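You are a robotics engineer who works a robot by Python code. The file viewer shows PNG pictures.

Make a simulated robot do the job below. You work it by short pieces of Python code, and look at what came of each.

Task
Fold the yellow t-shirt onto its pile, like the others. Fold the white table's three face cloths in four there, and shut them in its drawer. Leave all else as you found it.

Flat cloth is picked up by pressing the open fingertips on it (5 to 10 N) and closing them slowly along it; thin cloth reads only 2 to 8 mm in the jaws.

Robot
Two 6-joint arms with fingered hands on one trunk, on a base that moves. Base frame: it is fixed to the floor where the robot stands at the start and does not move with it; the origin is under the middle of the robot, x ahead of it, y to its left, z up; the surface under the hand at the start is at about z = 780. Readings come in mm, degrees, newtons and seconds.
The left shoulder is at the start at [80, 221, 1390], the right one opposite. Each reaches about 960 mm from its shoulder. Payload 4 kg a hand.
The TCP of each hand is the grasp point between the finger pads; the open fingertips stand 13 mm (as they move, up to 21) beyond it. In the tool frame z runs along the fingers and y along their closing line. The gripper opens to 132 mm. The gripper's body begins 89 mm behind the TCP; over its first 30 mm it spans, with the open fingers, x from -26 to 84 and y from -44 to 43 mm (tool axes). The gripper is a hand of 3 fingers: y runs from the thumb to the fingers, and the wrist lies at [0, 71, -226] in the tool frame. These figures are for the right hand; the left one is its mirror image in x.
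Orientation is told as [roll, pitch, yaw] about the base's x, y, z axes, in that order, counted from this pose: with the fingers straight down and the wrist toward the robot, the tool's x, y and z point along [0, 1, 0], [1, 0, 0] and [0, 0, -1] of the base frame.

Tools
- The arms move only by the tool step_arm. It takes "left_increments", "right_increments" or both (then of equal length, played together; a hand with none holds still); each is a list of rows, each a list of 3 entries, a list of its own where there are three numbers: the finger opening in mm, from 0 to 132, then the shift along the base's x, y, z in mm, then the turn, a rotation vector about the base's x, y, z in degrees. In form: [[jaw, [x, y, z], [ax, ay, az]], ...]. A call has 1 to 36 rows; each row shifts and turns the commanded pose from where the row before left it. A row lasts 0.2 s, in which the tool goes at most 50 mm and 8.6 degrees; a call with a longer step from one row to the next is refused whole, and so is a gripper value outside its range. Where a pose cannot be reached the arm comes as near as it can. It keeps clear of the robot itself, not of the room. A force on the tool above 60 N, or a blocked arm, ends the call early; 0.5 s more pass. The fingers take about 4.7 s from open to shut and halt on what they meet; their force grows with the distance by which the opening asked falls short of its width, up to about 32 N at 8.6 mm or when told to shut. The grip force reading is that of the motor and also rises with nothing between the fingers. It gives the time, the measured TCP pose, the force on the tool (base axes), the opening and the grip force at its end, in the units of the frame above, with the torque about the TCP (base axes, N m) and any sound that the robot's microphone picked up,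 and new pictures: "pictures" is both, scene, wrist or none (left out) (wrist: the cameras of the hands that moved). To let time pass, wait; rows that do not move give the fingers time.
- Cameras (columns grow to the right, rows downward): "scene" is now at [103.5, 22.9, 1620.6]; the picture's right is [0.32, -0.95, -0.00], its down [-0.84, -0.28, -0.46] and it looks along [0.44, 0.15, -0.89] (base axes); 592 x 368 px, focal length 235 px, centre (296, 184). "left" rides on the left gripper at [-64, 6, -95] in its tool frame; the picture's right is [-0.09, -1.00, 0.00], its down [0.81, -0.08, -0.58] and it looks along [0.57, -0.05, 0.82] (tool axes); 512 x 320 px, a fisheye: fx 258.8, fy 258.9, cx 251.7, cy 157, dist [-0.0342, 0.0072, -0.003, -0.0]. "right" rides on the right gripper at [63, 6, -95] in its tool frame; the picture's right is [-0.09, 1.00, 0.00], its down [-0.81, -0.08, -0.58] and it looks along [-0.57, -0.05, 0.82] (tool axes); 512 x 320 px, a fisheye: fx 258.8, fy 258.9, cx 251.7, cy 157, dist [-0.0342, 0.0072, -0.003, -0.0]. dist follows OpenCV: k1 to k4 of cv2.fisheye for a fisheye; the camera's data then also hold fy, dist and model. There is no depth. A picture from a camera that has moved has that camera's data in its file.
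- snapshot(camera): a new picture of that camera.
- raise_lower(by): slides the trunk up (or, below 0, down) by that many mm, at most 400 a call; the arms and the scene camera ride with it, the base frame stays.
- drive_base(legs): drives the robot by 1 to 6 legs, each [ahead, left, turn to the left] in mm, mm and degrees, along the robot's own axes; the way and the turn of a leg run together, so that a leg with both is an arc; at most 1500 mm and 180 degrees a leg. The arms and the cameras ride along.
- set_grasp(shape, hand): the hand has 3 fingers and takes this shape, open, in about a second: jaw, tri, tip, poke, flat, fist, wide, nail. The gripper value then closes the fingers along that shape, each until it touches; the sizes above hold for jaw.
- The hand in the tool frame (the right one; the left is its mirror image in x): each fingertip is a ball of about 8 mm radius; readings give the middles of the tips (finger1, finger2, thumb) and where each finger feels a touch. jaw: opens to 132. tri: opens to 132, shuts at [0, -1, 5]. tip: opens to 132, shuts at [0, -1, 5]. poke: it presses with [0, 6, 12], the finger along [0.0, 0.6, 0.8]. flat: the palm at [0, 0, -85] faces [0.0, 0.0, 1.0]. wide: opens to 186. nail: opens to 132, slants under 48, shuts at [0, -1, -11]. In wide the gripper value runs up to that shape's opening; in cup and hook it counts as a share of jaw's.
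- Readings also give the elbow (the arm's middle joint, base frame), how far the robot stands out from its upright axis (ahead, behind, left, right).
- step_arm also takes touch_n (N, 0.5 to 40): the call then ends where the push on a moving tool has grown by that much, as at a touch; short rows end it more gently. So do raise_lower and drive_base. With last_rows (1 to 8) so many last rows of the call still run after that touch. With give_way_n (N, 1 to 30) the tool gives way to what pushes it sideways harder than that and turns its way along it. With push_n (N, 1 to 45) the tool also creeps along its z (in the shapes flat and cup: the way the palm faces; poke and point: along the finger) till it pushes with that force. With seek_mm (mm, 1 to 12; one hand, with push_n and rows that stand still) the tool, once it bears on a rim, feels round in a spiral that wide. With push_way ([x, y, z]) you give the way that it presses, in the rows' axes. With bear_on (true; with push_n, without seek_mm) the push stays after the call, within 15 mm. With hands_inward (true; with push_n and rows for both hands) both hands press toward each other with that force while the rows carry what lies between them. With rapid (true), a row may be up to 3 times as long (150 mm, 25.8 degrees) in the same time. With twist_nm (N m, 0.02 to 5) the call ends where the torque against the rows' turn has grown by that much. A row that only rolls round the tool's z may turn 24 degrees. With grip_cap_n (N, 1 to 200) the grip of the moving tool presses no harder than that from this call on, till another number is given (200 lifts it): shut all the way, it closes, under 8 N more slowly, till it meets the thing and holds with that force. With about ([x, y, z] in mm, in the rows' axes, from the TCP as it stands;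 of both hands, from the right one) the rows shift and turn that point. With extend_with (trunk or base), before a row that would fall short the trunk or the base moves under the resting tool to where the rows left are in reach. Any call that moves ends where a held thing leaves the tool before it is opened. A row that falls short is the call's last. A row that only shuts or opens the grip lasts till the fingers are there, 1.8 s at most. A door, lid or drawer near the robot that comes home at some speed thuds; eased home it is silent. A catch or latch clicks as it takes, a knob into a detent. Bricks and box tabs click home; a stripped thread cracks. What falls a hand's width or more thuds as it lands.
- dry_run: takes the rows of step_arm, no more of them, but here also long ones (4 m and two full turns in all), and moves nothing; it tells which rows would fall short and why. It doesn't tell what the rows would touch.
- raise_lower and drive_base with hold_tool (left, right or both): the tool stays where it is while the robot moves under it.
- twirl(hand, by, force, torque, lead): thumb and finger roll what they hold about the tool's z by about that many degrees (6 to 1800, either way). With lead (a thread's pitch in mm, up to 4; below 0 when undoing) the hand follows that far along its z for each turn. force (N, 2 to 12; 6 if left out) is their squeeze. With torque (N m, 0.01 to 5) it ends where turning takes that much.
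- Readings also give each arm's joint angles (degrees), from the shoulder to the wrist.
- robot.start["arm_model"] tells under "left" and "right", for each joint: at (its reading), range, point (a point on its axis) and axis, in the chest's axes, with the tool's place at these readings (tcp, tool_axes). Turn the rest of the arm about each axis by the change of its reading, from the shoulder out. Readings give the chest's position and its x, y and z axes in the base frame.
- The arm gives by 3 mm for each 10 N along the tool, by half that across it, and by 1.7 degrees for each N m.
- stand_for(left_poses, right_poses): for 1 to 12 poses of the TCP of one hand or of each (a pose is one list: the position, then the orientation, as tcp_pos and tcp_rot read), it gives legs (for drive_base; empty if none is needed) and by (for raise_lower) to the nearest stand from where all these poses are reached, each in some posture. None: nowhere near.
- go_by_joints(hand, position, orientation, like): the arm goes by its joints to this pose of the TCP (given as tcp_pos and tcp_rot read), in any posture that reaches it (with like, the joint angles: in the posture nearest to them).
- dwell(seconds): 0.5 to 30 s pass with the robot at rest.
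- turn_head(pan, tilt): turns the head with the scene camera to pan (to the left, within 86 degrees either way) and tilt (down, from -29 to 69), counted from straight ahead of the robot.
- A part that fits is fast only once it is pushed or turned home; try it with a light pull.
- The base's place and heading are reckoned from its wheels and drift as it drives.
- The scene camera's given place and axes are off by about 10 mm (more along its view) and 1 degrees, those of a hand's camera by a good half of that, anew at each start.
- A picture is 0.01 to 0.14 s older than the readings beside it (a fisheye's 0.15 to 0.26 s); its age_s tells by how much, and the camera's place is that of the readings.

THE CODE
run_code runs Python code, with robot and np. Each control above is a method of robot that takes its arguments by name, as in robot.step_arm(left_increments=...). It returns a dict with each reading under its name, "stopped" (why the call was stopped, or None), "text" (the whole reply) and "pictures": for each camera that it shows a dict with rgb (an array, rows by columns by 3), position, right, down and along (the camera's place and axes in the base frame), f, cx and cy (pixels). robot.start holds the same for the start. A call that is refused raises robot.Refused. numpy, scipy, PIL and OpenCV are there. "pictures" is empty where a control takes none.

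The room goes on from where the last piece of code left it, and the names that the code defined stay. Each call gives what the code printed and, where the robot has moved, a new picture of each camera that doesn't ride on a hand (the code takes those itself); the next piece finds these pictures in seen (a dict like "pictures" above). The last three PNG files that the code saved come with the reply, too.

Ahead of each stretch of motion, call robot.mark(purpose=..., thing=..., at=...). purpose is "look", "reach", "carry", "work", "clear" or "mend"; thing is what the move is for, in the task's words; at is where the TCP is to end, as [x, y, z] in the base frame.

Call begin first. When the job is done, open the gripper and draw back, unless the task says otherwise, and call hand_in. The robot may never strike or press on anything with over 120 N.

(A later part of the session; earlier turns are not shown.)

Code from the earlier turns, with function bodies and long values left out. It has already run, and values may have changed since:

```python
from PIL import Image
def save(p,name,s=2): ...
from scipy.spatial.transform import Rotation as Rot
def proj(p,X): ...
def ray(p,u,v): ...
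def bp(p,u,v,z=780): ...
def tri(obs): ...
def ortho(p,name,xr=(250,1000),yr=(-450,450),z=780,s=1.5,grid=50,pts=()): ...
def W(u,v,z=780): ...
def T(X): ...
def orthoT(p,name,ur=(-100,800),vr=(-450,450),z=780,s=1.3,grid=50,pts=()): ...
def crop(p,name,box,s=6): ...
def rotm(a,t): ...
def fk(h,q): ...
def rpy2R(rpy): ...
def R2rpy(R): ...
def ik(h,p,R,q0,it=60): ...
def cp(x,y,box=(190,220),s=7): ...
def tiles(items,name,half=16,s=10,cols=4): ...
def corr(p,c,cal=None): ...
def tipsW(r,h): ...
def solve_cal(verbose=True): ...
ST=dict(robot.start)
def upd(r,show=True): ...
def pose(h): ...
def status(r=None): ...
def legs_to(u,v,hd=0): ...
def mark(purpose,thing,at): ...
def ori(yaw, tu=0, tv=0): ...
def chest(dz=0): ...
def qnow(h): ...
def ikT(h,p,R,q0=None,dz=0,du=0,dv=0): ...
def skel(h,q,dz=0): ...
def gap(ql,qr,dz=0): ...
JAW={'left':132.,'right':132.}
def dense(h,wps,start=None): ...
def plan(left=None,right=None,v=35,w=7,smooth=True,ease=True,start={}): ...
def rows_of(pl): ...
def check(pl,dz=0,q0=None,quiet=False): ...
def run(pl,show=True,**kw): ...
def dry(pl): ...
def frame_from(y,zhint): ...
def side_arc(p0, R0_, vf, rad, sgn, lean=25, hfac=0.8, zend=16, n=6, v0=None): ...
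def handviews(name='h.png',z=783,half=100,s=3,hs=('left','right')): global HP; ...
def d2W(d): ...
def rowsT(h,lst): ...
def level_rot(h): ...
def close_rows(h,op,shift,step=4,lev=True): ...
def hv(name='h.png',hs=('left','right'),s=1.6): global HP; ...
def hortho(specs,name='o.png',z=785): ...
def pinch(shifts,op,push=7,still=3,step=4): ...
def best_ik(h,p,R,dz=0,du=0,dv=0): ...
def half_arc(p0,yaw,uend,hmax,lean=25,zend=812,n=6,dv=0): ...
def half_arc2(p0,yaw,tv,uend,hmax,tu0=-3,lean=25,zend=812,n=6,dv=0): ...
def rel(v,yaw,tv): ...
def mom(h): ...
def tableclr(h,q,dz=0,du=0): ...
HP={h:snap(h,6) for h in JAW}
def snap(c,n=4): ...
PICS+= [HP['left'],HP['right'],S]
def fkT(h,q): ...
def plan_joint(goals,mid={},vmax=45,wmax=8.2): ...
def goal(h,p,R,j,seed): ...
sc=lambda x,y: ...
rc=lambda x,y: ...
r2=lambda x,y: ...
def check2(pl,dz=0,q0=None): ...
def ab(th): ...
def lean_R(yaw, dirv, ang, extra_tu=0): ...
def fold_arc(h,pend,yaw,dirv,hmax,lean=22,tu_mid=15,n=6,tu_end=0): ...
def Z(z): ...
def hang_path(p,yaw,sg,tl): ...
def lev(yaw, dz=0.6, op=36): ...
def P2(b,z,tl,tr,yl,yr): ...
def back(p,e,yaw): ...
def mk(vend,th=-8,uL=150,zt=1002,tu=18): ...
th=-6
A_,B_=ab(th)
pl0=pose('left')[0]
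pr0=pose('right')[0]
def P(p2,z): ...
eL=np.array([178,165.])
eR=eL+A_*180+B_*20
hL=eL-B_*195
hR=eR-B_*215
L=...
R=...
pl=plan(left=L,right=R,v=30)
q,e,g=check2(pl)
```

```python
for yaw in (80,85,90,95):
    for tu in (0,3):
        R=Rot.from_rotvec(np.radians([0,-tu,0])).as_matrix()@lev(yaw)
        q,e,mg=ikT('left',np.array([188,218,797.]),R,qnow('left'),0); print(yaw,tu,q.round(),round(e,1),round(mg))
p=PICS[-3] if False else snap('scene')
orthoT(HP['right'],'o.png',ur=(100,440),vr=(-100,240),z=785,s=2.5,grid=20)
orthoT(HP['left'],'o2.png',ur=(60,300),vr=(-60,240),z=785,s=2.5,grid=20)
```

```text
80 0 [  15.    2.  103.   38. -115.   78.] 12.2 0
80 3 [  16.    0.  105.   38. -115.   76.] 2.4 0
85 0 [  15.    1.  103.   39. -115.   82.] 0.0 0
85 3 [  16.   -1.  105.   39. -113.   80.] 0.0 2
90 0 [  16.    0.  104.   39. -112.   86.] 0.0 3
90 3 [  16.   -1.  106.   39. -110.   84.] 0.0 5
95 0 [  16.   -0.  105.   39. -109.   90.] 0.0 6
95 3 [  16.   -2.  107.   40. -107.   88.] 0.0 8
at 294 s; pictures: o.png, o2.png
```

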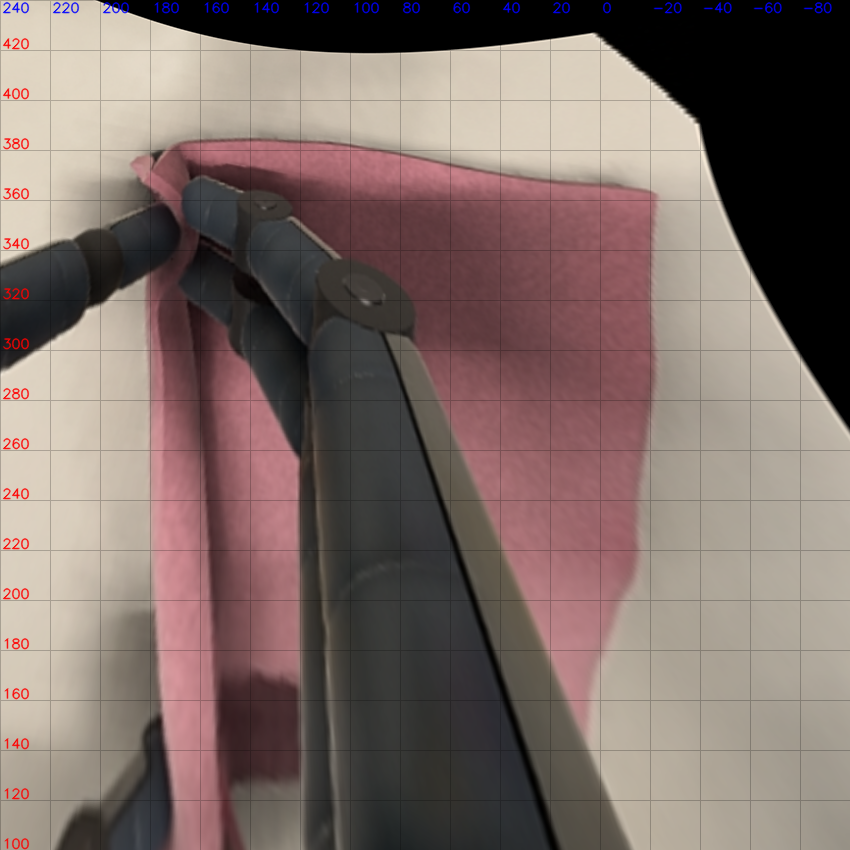

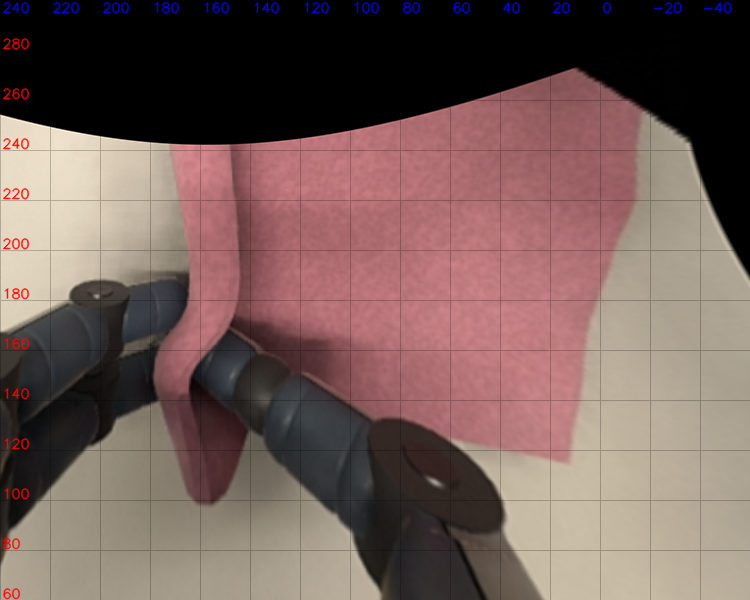

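```python
th=-8;A_,B_=ab(th)
p0=pose('left')[0]
L=[(P(p0[:2]+B_*6,813),None,20),(P(p0[:2]+B_*25,820),ori(86,3),34),(P(p0[:2]+B_*58,826),lev(88),36),(P([181,217],814),lev(88),36)]
JAW['left']=10.
pl=plan(left=L,v=16); q,e,g=check2(pl)
if e<3 and g>10:
    mark('mend','pink face cloth',(181,217,814)); run(pl)
    p=snap('scene'); orthoT(p,'o.png',ur=(0,560),vr=(-200,360),z=783,s=1.7,pts=[T(x) for h in ('left','right') for x in tipsW(ST,h)]); handviews('h.png',z=785,half=130,s=2.6)
```

```text
rows 9 {'left': {'err': np.float64(9.9), 'margin': 0, 'dq': 2, 'q': [16.0, 0.0, 108.0, 40.0, -115.0, 86.0]}} gap 53 umax 277
  table clearance 103
at 294 s; pictures: none, as the robot has not moved
```

```python
L=[(P(p0[:2]+B_*6,813),None,20),(P(p0[:2]+B_*25,820),ori(88,5),34),(P(p0[:2]+B_*56,824),ori(91,3),36),(P([181,216],812),lev(92),36)]
pl=plan(left=L,v=16); q,e,g=check2(pl)
if e<3 and g>10:
    mark('mend','pink face cloth',(181,216,812)); run(pl)
    p=snap('scene'); orthoT(p,'o.png',ur=(0,560),vr=(-200,360),z=783,s=1.7,pts=[T(x) for h in ('left','right') for x in tipsW(ST,h)]); handviews('h.png',z=785,half=130,s=2.6)
```

```text
rows 9 {'left': {'err': np.float64(0.2), 'margin': 2, 'dq': 2, 'q': [16.0, -1.0, 108.0, 40.0, -113.0, 89.0]}} gap 57 umax 268
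  table clearance 103
t=296.3 stop=None
 l p=[180.4 216.  811.9] rpy=[ 0. -2. 92.] w=34.6 gf=0.1 F=[1.  1.1 0.5]
 r p=[358.8 165.2 807.4] rpy=[  0.  -0. -96.] w=10.1 gf=32.5 F=[ 0.4  0.  -0.3]
 {"left joints allow a turn about the tool's z of": [0.0, -80.0], 'stops so far': 1}
at 296 s; pictures: scene, o.png, h.png
```

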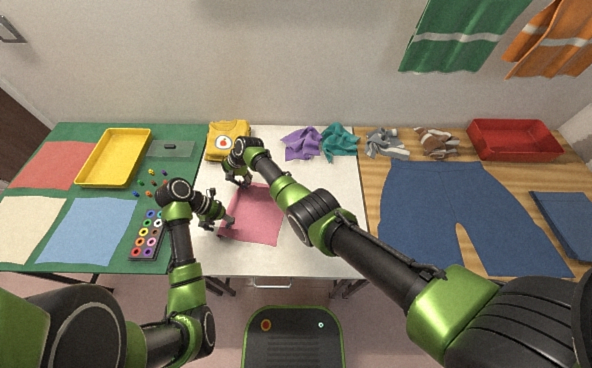

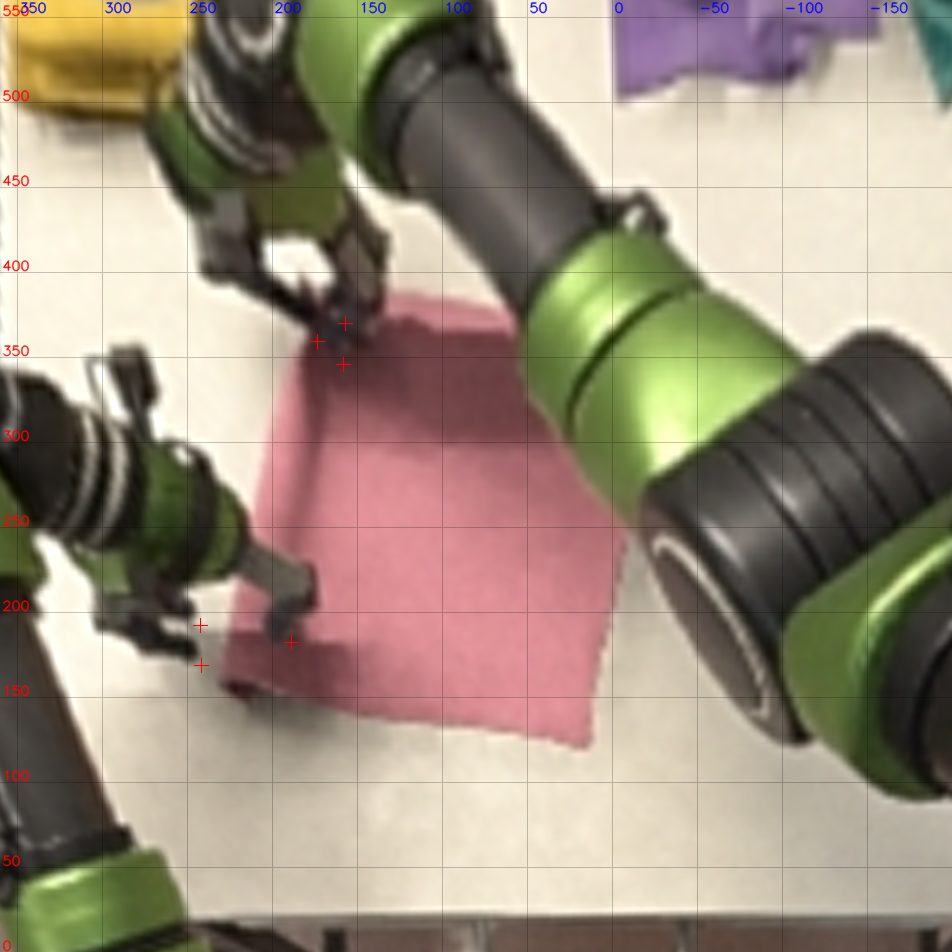

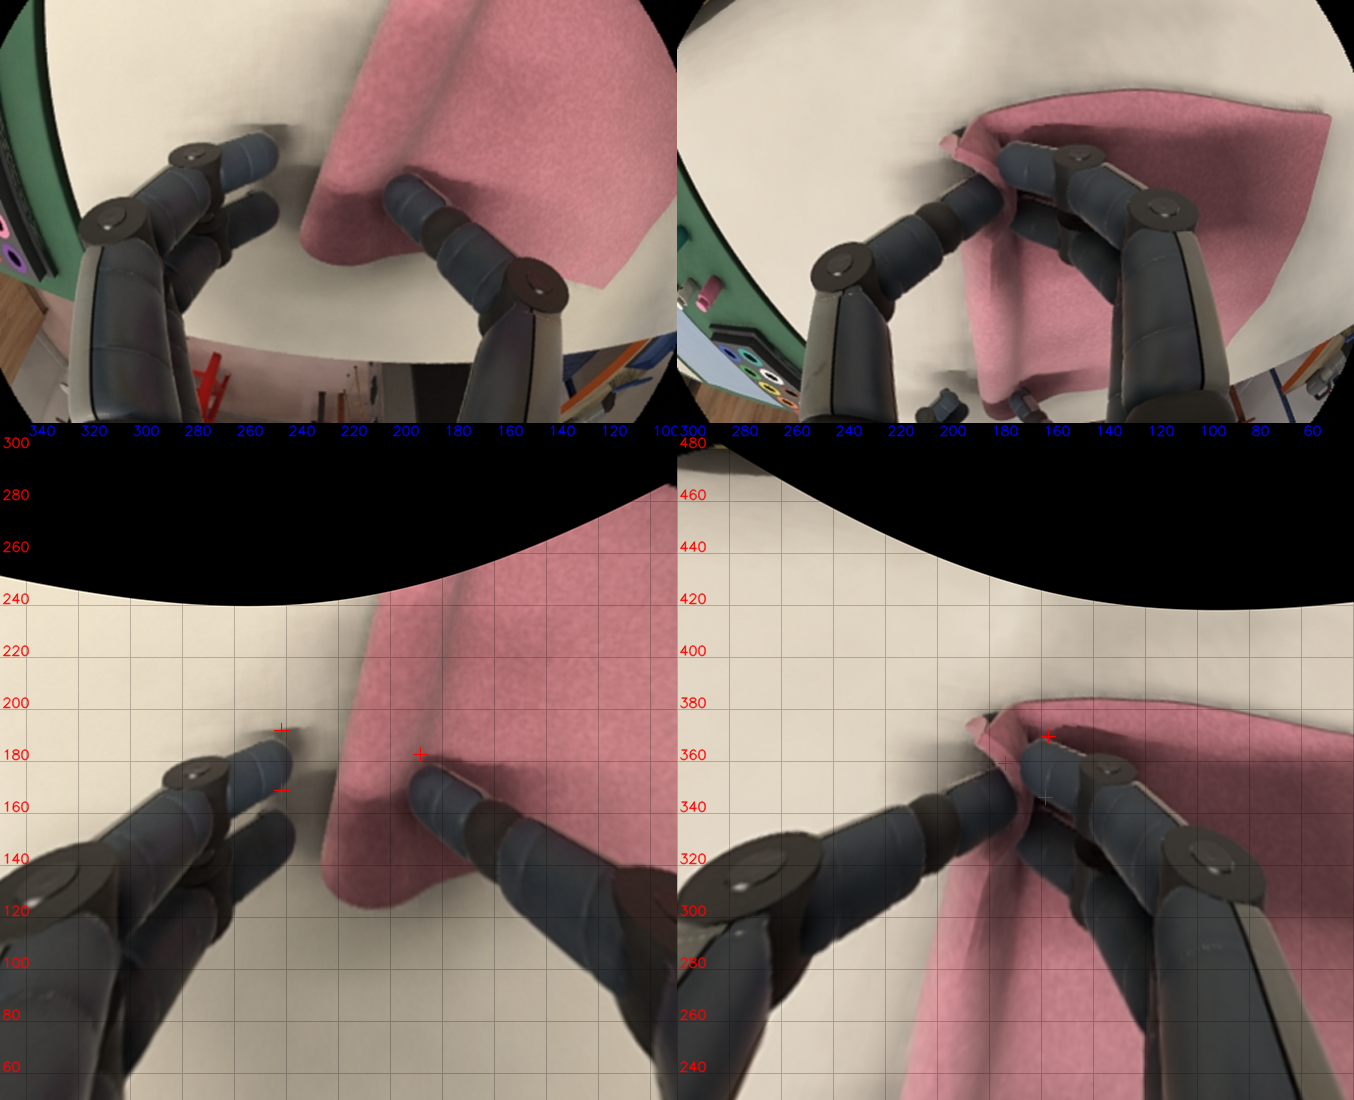

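```python
pl=plan(left=[(P([181,216],800),lev(90,dz=-2),36)],v=8,ease=False); q,e,g=check2(pl)
if e<3:
    mark('reach','pink face cloth',(180,206,797)); run(pl,show=False)
    r=pinch({'left':-B_*10},36,push=5,still=2)
    p=snap('scene'); handviews('h.png',z=785,half=130,s=2.6)
```

```text
rows 2 {'left': {'err': np.float64(0.2), 'margin': 2, 'dq': 2, 'q': [17.0, -0.0, 105.0, 42.0, -113.0, 86.0]}} gap 59 umax 268
  table clearance 91
t=300.0 stop=None
 l p=[180.4 206.2 793.8] rpy=[ 0.  1. 90.] w=13.3 gf=32.1 F=[1.5 2.1 4.5]
 r p=[359.  165.1 807.4] rpy=[  0.  -0. -96.] w=10.1 gf=31.8 F=[-0.1  0.3 -0.6]
 {'left_mean force': [1.99, 1.95, 4.47], 'right_mean force': [0.11, 0.2, -0.66], "left joints allow a turn about the tool's z of": [0.0, -90.0], 'stops so far': 1}
left [[-12.0, 8.7, 3.0], [12.6, 7.9, 2.8], [0.0, -6.9, -1.1]]
at 300 s; pictures: scene, h.png
```

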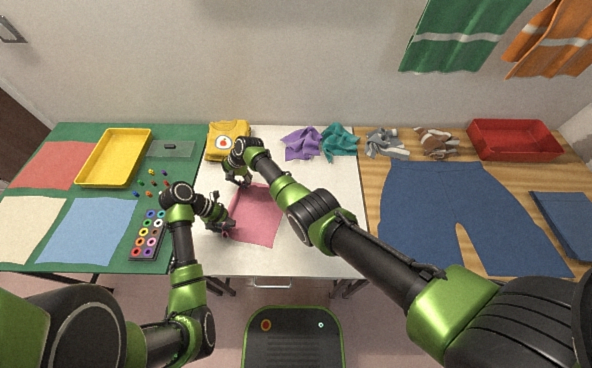

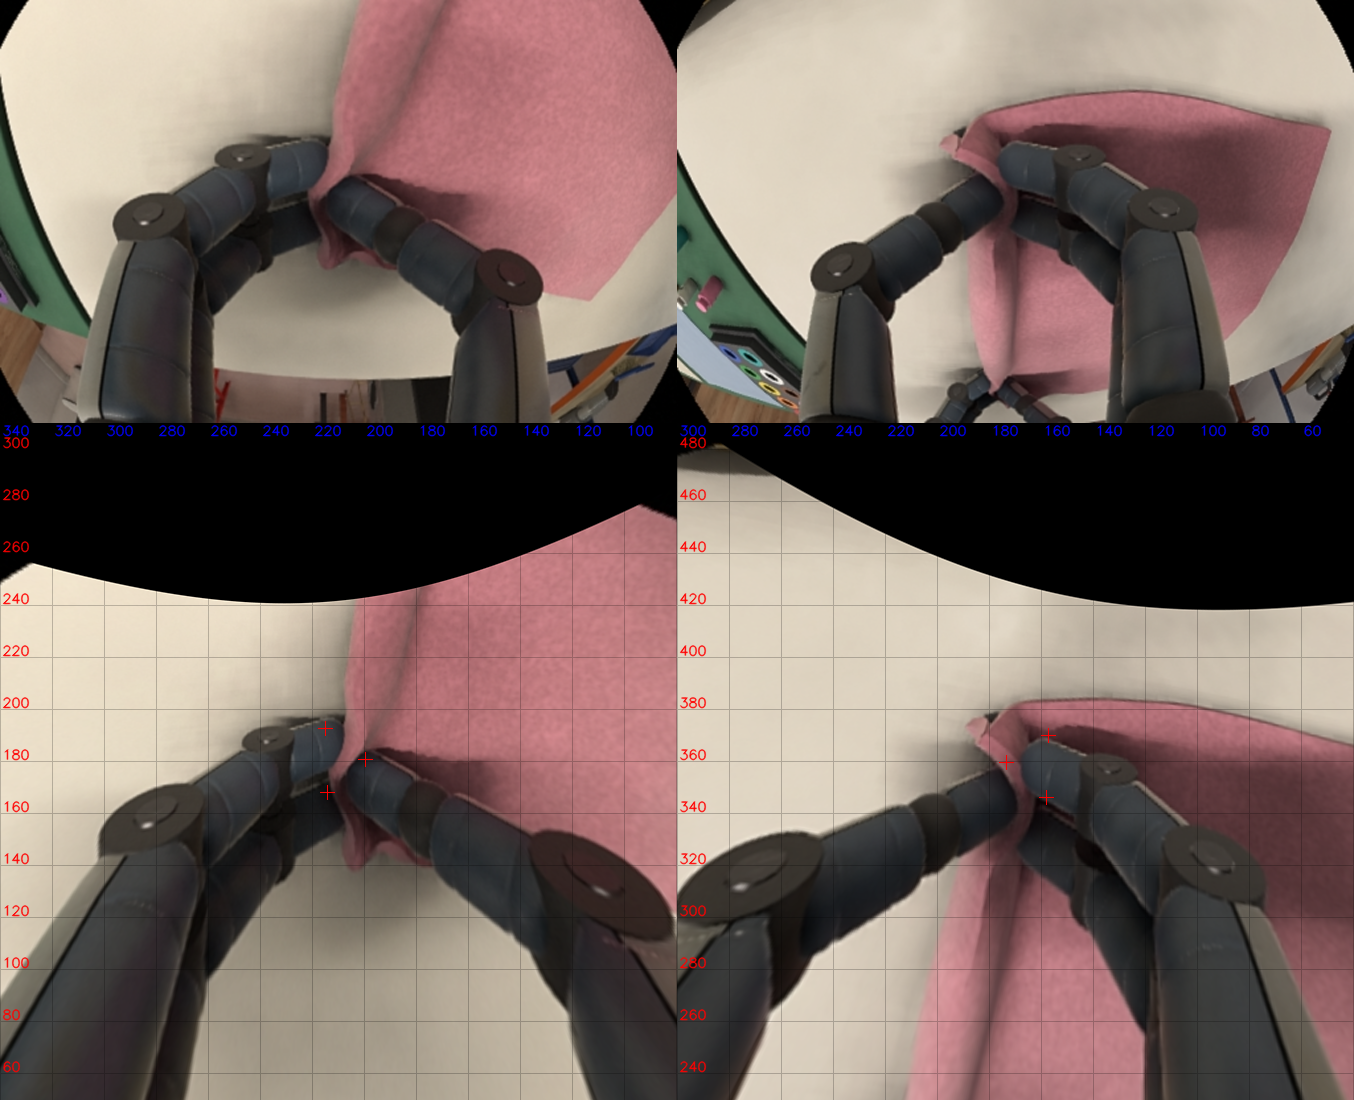

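```python
a=orthoT(HP['right'],None,ur=(80,420),vr=(-80,240),z=785,s=2.2,grid=20)
b=orthoT(HP['left'],None,ur=(80,420),vr=(-80,240),z=785,s=2.2,grid=20)
Image.fromarray(np.hstack([b,a])).save('o.png')
orthoT(p,'o2.png',ur=(80,420),vr=(-80,240),z=785,s=2.2,grid=20)
# earlier fold code for reference
import re
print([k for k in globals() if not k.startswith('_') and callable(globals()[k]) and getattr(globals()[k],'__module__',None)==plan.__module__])
```

```text
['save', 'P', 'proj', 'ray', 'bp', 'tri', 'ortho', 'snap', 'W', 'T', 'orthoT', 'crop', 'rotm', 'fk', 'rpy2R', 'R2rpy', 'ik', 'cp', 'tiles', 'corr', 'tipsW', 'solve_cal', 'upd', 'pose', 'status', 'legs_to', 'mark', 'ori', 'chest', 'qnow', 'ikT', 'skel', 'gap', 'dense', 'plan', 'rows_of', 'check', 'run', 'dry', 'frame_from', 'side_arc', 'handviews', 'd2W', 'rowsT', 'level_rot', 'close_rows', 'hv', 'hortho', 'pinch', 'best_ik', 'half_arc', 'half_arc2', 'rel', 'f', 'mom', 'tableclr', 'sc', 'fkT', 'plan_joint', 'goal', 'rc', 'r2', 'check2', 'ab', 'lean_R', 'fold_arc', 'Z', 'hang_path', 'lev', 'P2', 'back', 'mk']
at 300 s; pictures: o.png, o2.png
```

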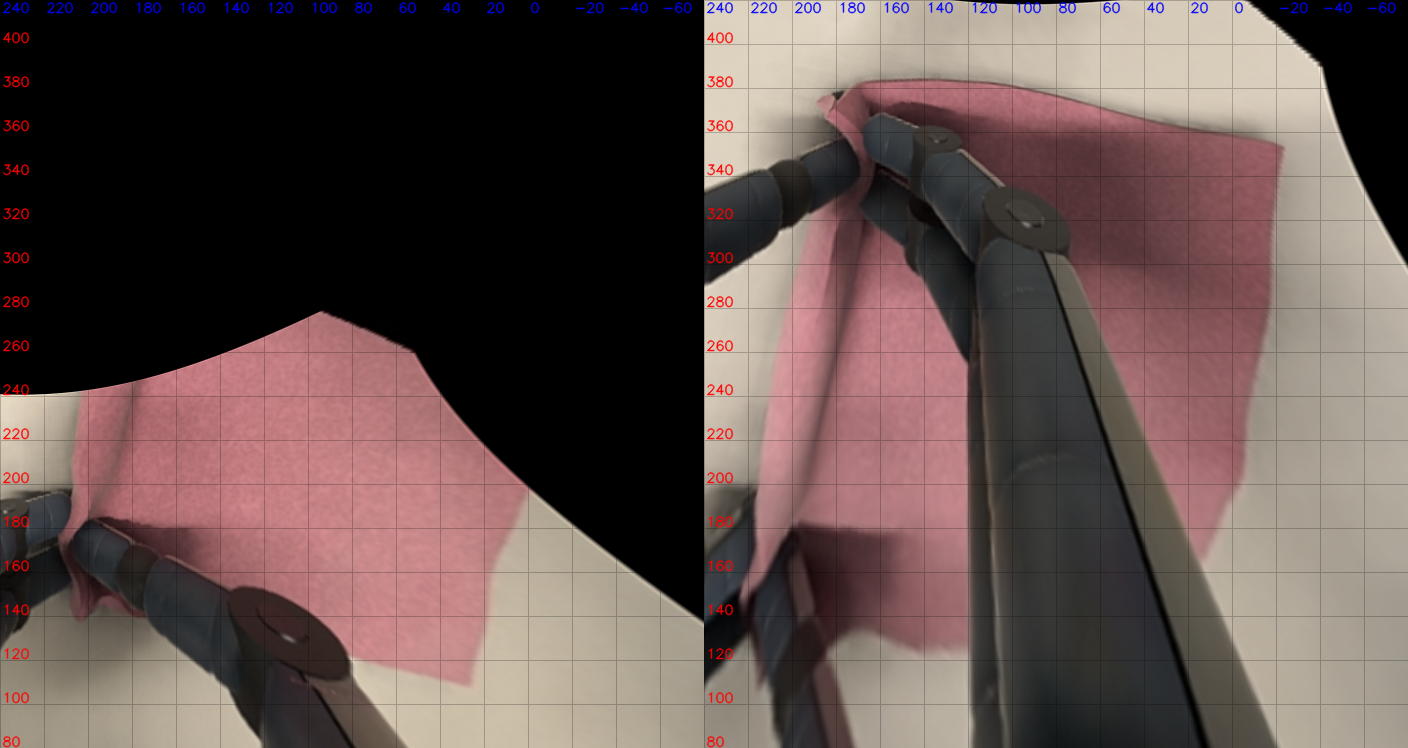

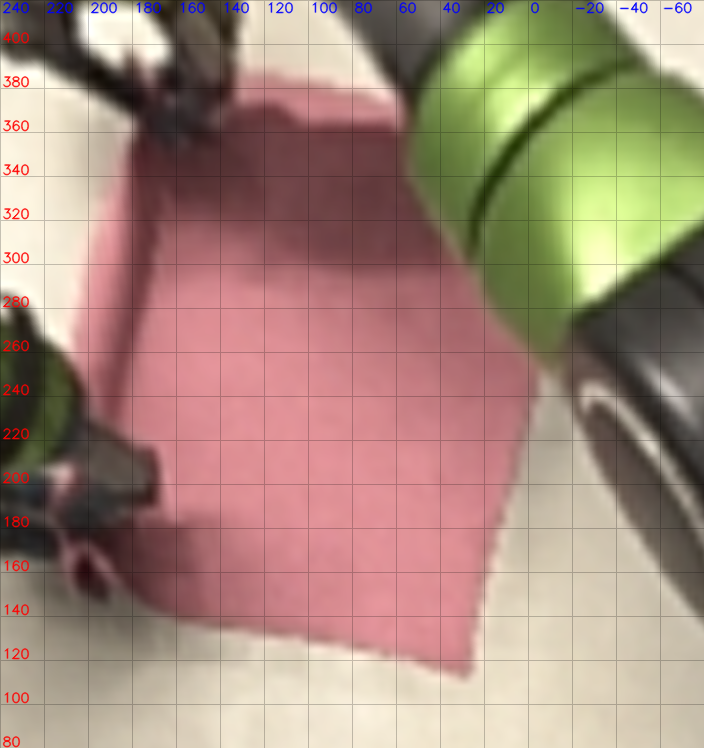

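```python
th=-11.4;A_,B_=ab(th); C0=np.array([109,26.])
eL=C0+A_*34.5+B_*58; eR=C0+A_*217.6+B_*60
L=fold_arc('left',P(eL,812),90+th+3,-B_,58,lean=25,tu_mid=10,tu_end=3)
R=fold_arc('right',P(eR,812),-90+th,-B_,52,lean=25,tu_mid=0)
pl=plan(left=L,right=R,v=20,w=5); q,e,g=check2(pl)
if e<3 and g>10:
    mark('work','pink face cloth',P(eL,812)); run(pl)
    p=snap('scene'); orthoT(p,'o2.png',ur=(60,440),vr=(-100,240),z=785,s=2.2,grid=20); hv()
    a=orthoT(HP['right'],None,ur=(80,420),vr=(-80,240),z=785,s=2.2,grid=20)
    b=orthoT(HP['left'],None,ur=(80,420),vr=(-80,240),z=785,s=2.2,grid=20)
    Image.fromarray(np.hstack([b,a])).save('o.png')
```

```text
rows 12 {'left': {'err': np.float64(0.1), 'margin': 4, 'dq': 7, 'q': [-23.0, -6.0, 115.0, 13.0, -101.0, 106.0]}, 'right': {'err': np.float64(0.1), 'margin': 33, 'dq': 8, 'q': [-17.0, 18.0, 75.0, 61.0, -65.0, 107.0]}} gap 60 umax 444
  table clearance 91
t=303.6 stop=None
 l p=[153.9  75.3 810.1] rpy=[ -5. -25.  83.] w=12.2 gf=32.0 F=[ 0.6 -0.2  0.6]
 r p=[334.5  41.7 811.7] rpy=[  -0.   25. -102.] w=9.8 gf=31.7 F=[ 0.1  0.6 -0.8]
 {"left joints allow a turn about the tool's z of": [20.0, -60.0], "right joints allow a turn about the tool's z of": [40.0, -300.0], 'stops so far': 1}
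at 304 s; pictures: scene, o2.png, h.png, o.png
```

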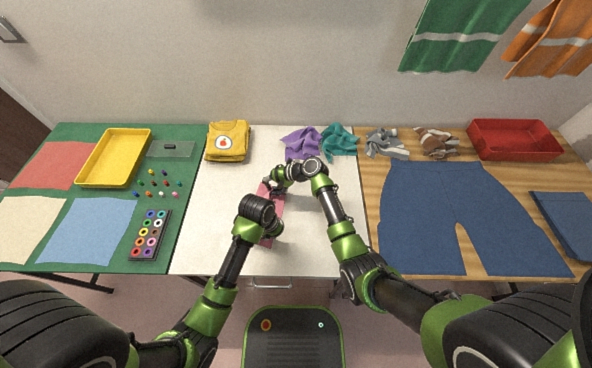

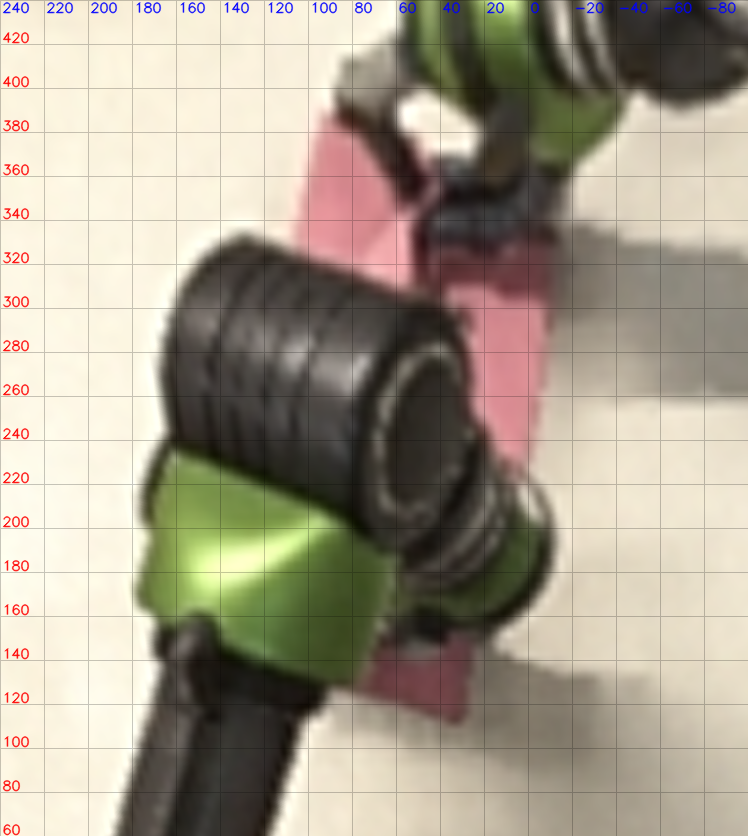

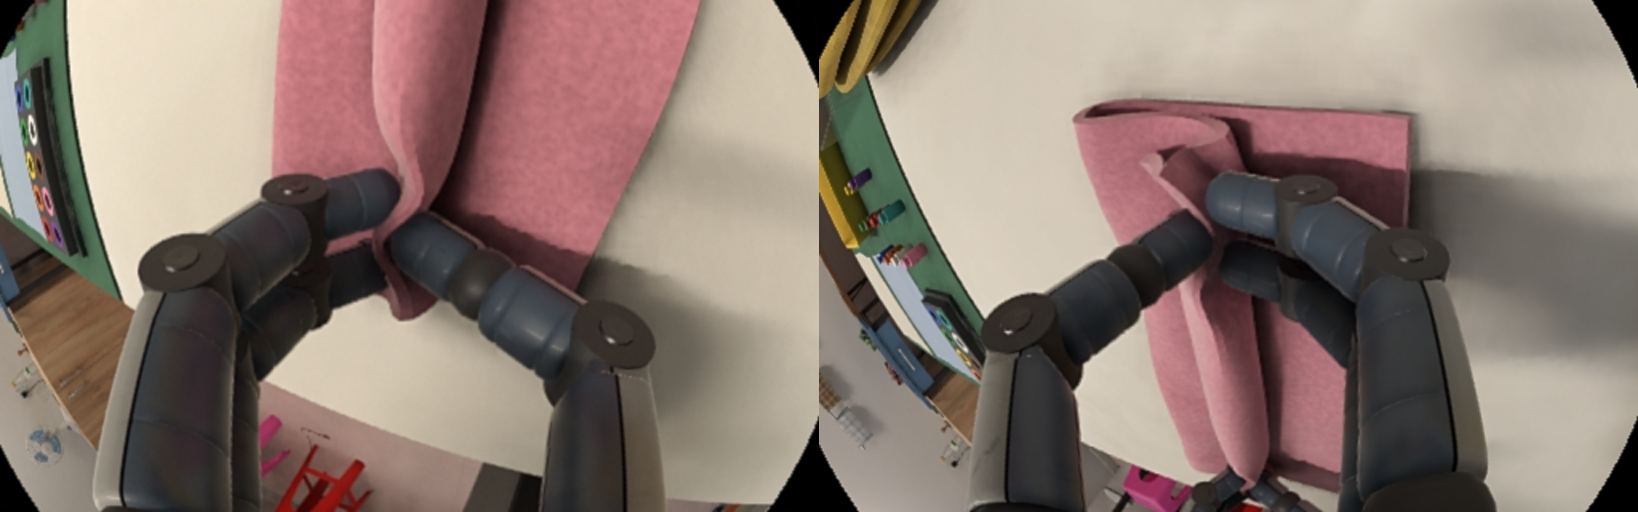

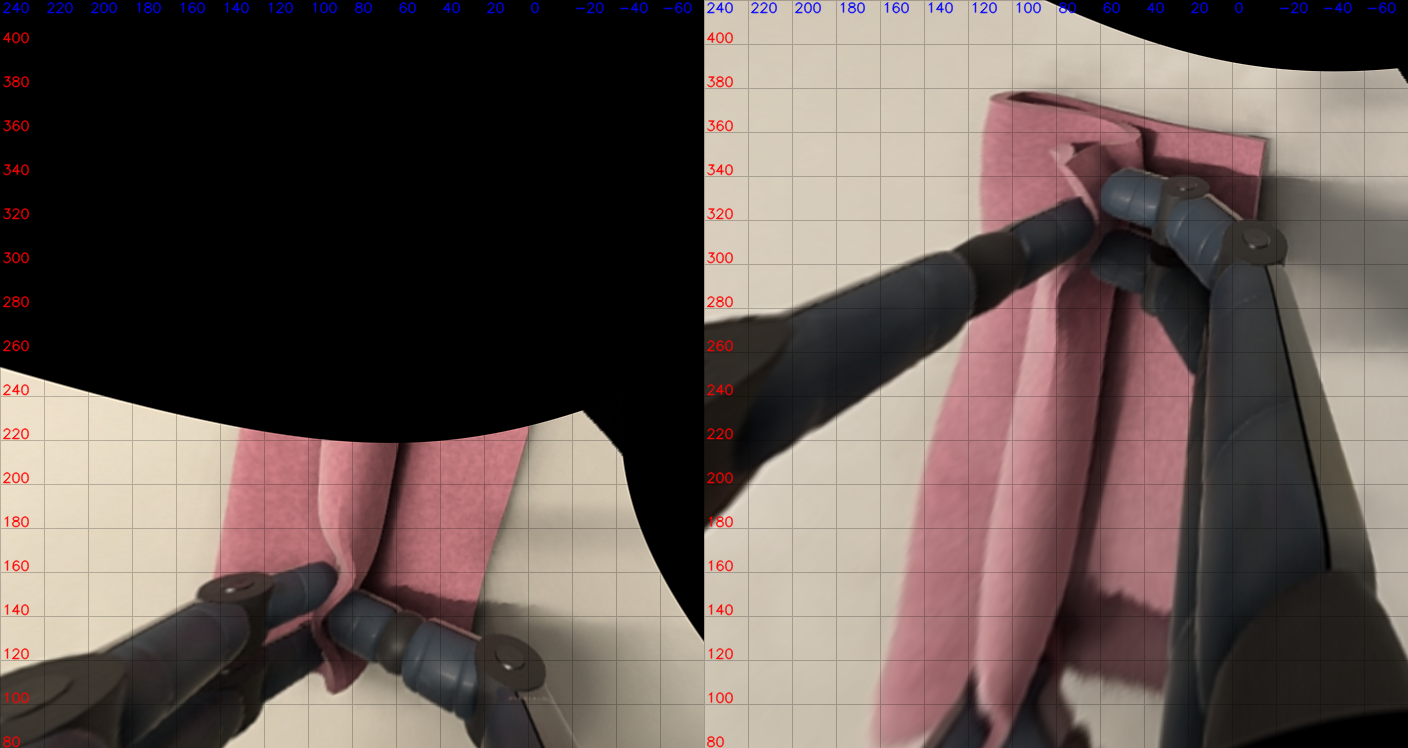

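```python
def release_path(h,dirv,up=70,out=60,op=40):
    p0,R_0=pose(h); d=np.r_[dirv,0]
    return [(p0+d*5+Z(1),None,18),(p0+d*16+Z(6),None,30),(p0+d*38+Z(22),None,op),(p0+d*out+Z(up),None,op)]
JAW['left']=JAW['right']=9.
pl=plan(left=release_path('left',-B_),right=release_path('right',-B_),v=16); q,e,g=check2(pl)
if e<3 and g>10:
    mark('clear','pink face cloth',pl['left'][0][-1]); run(pl)
    p=snap('scene'); orthoT(p,'o2.png',ur=(60,440),vr=(-100,240),z=785,s=2.2,grid=20); hv()
    a=orthoT(HP['right'],None,ur=(80,420),vr=(-80,240),z=787,s=2.2,grid=20)
    b=orthoT(HP['left'],None,ur=(80,420),vr=(-80,240),z=787,s=2.2,grid=20)
    Image.fromarray(np.hstack([b,a])).save('o.png')
```

```text
rows 11 {'left': {'err': np.float64(0.3), 'margin': 5, 'dq': 2, 'q': [-33.0, -1.0, 121.0, 13.0, -110.0, 118.0]}, 'right': {'err': np.float64(0.2), 'margin': 39, 'dq': 3, 'q': [-11.0, 15.0, 91.0, 59.0, -76.0, 116.0]}} gap 60 umax 411
  table clearance 90
t=306.4 stop=None
 l p=[142.   16.8 879.6] rpy=[ -5. -25.  83.] w=38.8 gf=0.1 F=[ 0.6  0.1 -0.3]
 r p=[322.6 -17.5 882. ] rpy=[  -0.   25. -102.] w=38.8 gf=0.0 F=[ 0.3  0.7 -0.1]
 {"left joints allow a turn about the tool's z of": [0.0, -60.0], "right joints allow a turn about the tool's z of": [40.0, -60.0], 'stops so far': 1}
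at 306 s; pictures: scene, o2.png, h.png, o.png
```

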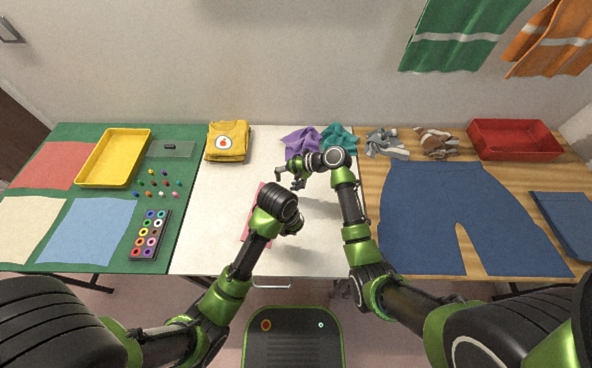

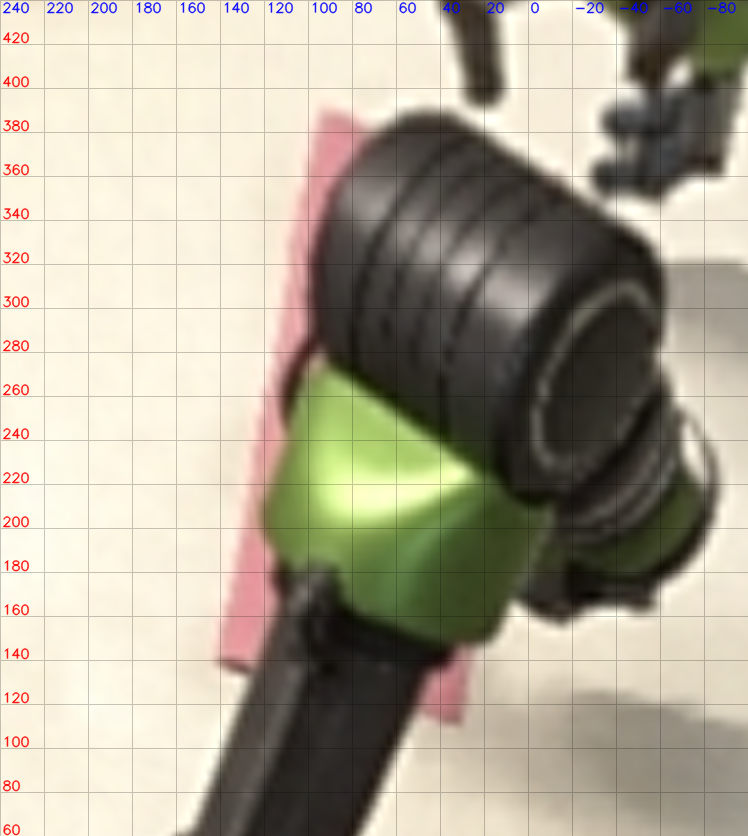

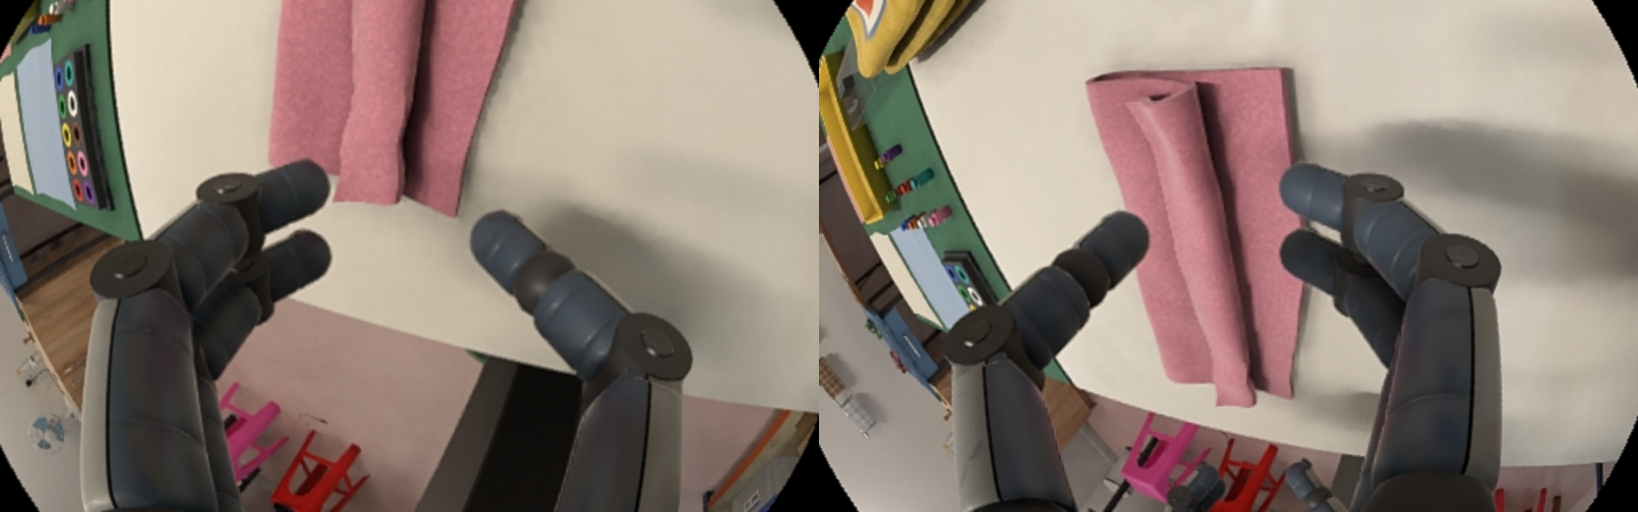

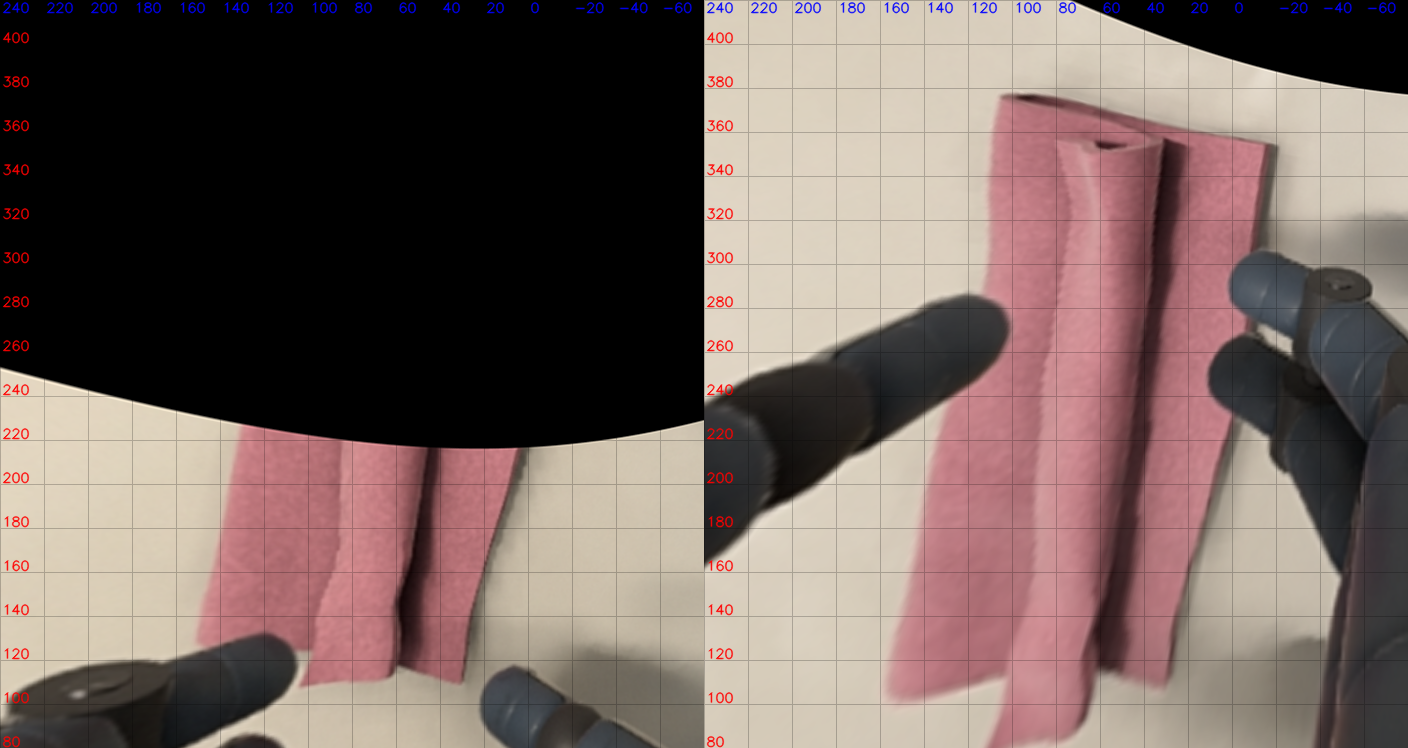

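```python
crop(HP['left'],'a.png',(150,60,330,160),6); crop(HP['right'],'b.png',(150,20,330,280),4)
X,res=tri([(HP['left'],335/1.6,201/1.6),(HP['right'],(1217-819)/1.6,405/1.6)]); print(T(X).round(1),np.round(res,1))
X,res=tri([(HP['left'],457/1.6,216/1.6),(HP['right'],(1291-819)/1.6,398/1.6)]); print('lower corner',T(X).round(1),np.round(res,1))
X,res=tri([(HP['left'],398/1.6,203/1.6),(HP['right'],(1250-819)/1.6,405/1.6)]); print('curl',T(X).round(1),np.round(res,1))
X,res=tri([(HP['left'],270/1.6,163/1.6),(HP['right'],(1169-819)/1.6,379/1.6)]); print('fold',T(X).round(1),np.round(res,1))
print(T(HP['left']['position']),T(HP['right']['position']))
```

```text
[120.3  83.2 813.8] [[-0. -0.]
 [ 0. -0.]]
lower corner [110.7  29.3 787.8] [[-0.5 -0.2]
 [ 0.3  0.1]]
curl [121.8  53.4 808.2] [[-2.2 -0.6]
 [ 1.4  0.1]]
fold [135.2 129.  808.1] [[ 0.1  0. ]
 [-0.1  0. ]]
[190.80577729 -26.99200096 970.53047579] [376.88218595 -80.90615051 970.51829314]
at 306 s; pictures: a.png, b.png
```

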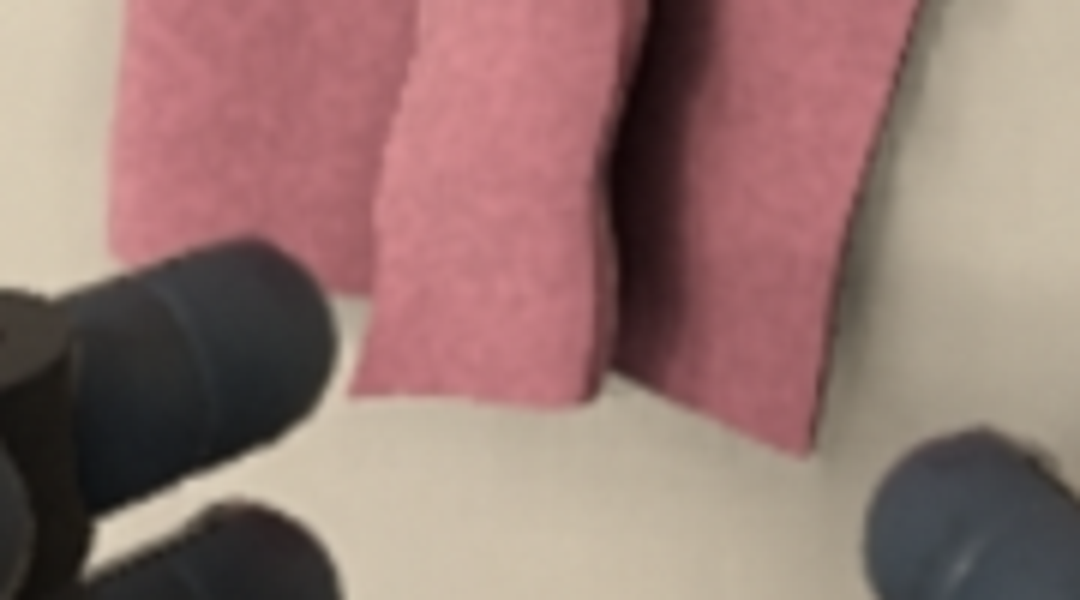

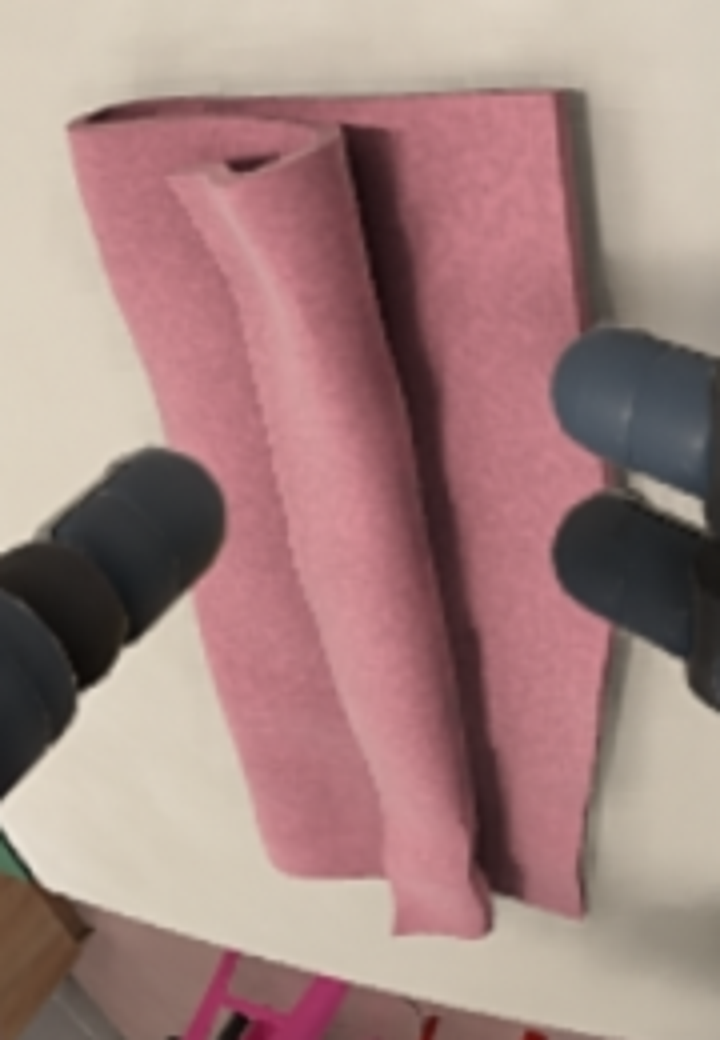

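```python
th=-10.8;A_,B_=ab(th); C0=np.array([110.7,29.3])
def brush(h,a,yaw,lean,tu,op=56,zc=810,b0=76,b1=14):
    R=lean_R(yaw,-B_,lean,tu); sgn=1 if R[:2,1]@B_>0 else -1
    off=R@np.array([0,sgn*(op/2+8),5])
    f=lambda b,z: P(C0+A_*a+B_*b,z)-off
    return [(f(b0+4,zc+28),R,op),(f(b0,zc+3),R,op),(f(b0-18,zc),R,op),(f(b1+15,zc),R,op),(f(b1-8,zc+8),R,op),(f(b1-25,zc+55),R,op)]
for lean,tu,yw in ((8,10,88),(5,14,90),(0,14,90)):
    pl=plan(left=brush('left',28,yw,lean,tu),right=brush('right',216,-90+th,8,0),v=18,w=6); q,e,g=check2(pl)
    if e<3 and g>10: print(lean,tu,yw); break
if e<3 and g>10:
    mark('mend','pink face cloth',pl['left'][0][-1]); run(pl)
    p=snap('scene'); orthoT(p,'o2.png',ur=(60,440),vr=(-100,240),z=790,s=2.2,grid=20); hv()
    a=orthoT(HP['right'],None,ur=(80,420),vr=(-80,240),z=790,s=2.2,grid=20)
    b=orthoT(HP['left'],None,ur=(80,420),vr=(-80,240),z=790,s=2.2,grid=20)
    Image.fromarray(np.hstack([b,a])).save('o.png')
```

```text
rows 16 {'left': {'err': np.float64(0.1), 'margin': 6, 'dq': 6, 'q': [-19.0, -10.0, 126.0, 43.0, -91.0, 112.0]}, 'right': {'err': np.float64(0.3), 'margin': 22, 'dq': 6, 'q': [-19.0, 22.0, 89.0, 27.0, -93.0, 127.0]}} gap 61 umax 419
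  table clearance 108
8 10 88
t=310.1 stop=None
 l p=[133.1 -21.5 874.9] rpy=[-9.  8. 87.] w=54.9 gf=0.1 F=[ 0.7  1.2 -0.8]
 r p=[314.2 -55.8 874.9] rpy=[  -0.   -8. -100.] w=54.9 gf=0.1 F=[ 0.2  0.1 -1. ]
 {"left joints allow a turn about the tool's z of": [30.0, -50.0], "right joints allow a turn about the tool's z of": [40.0, -40.0], 'stops so far': 1}
at 310 s; pictures: scene, o2.png, h.png, o.png
```

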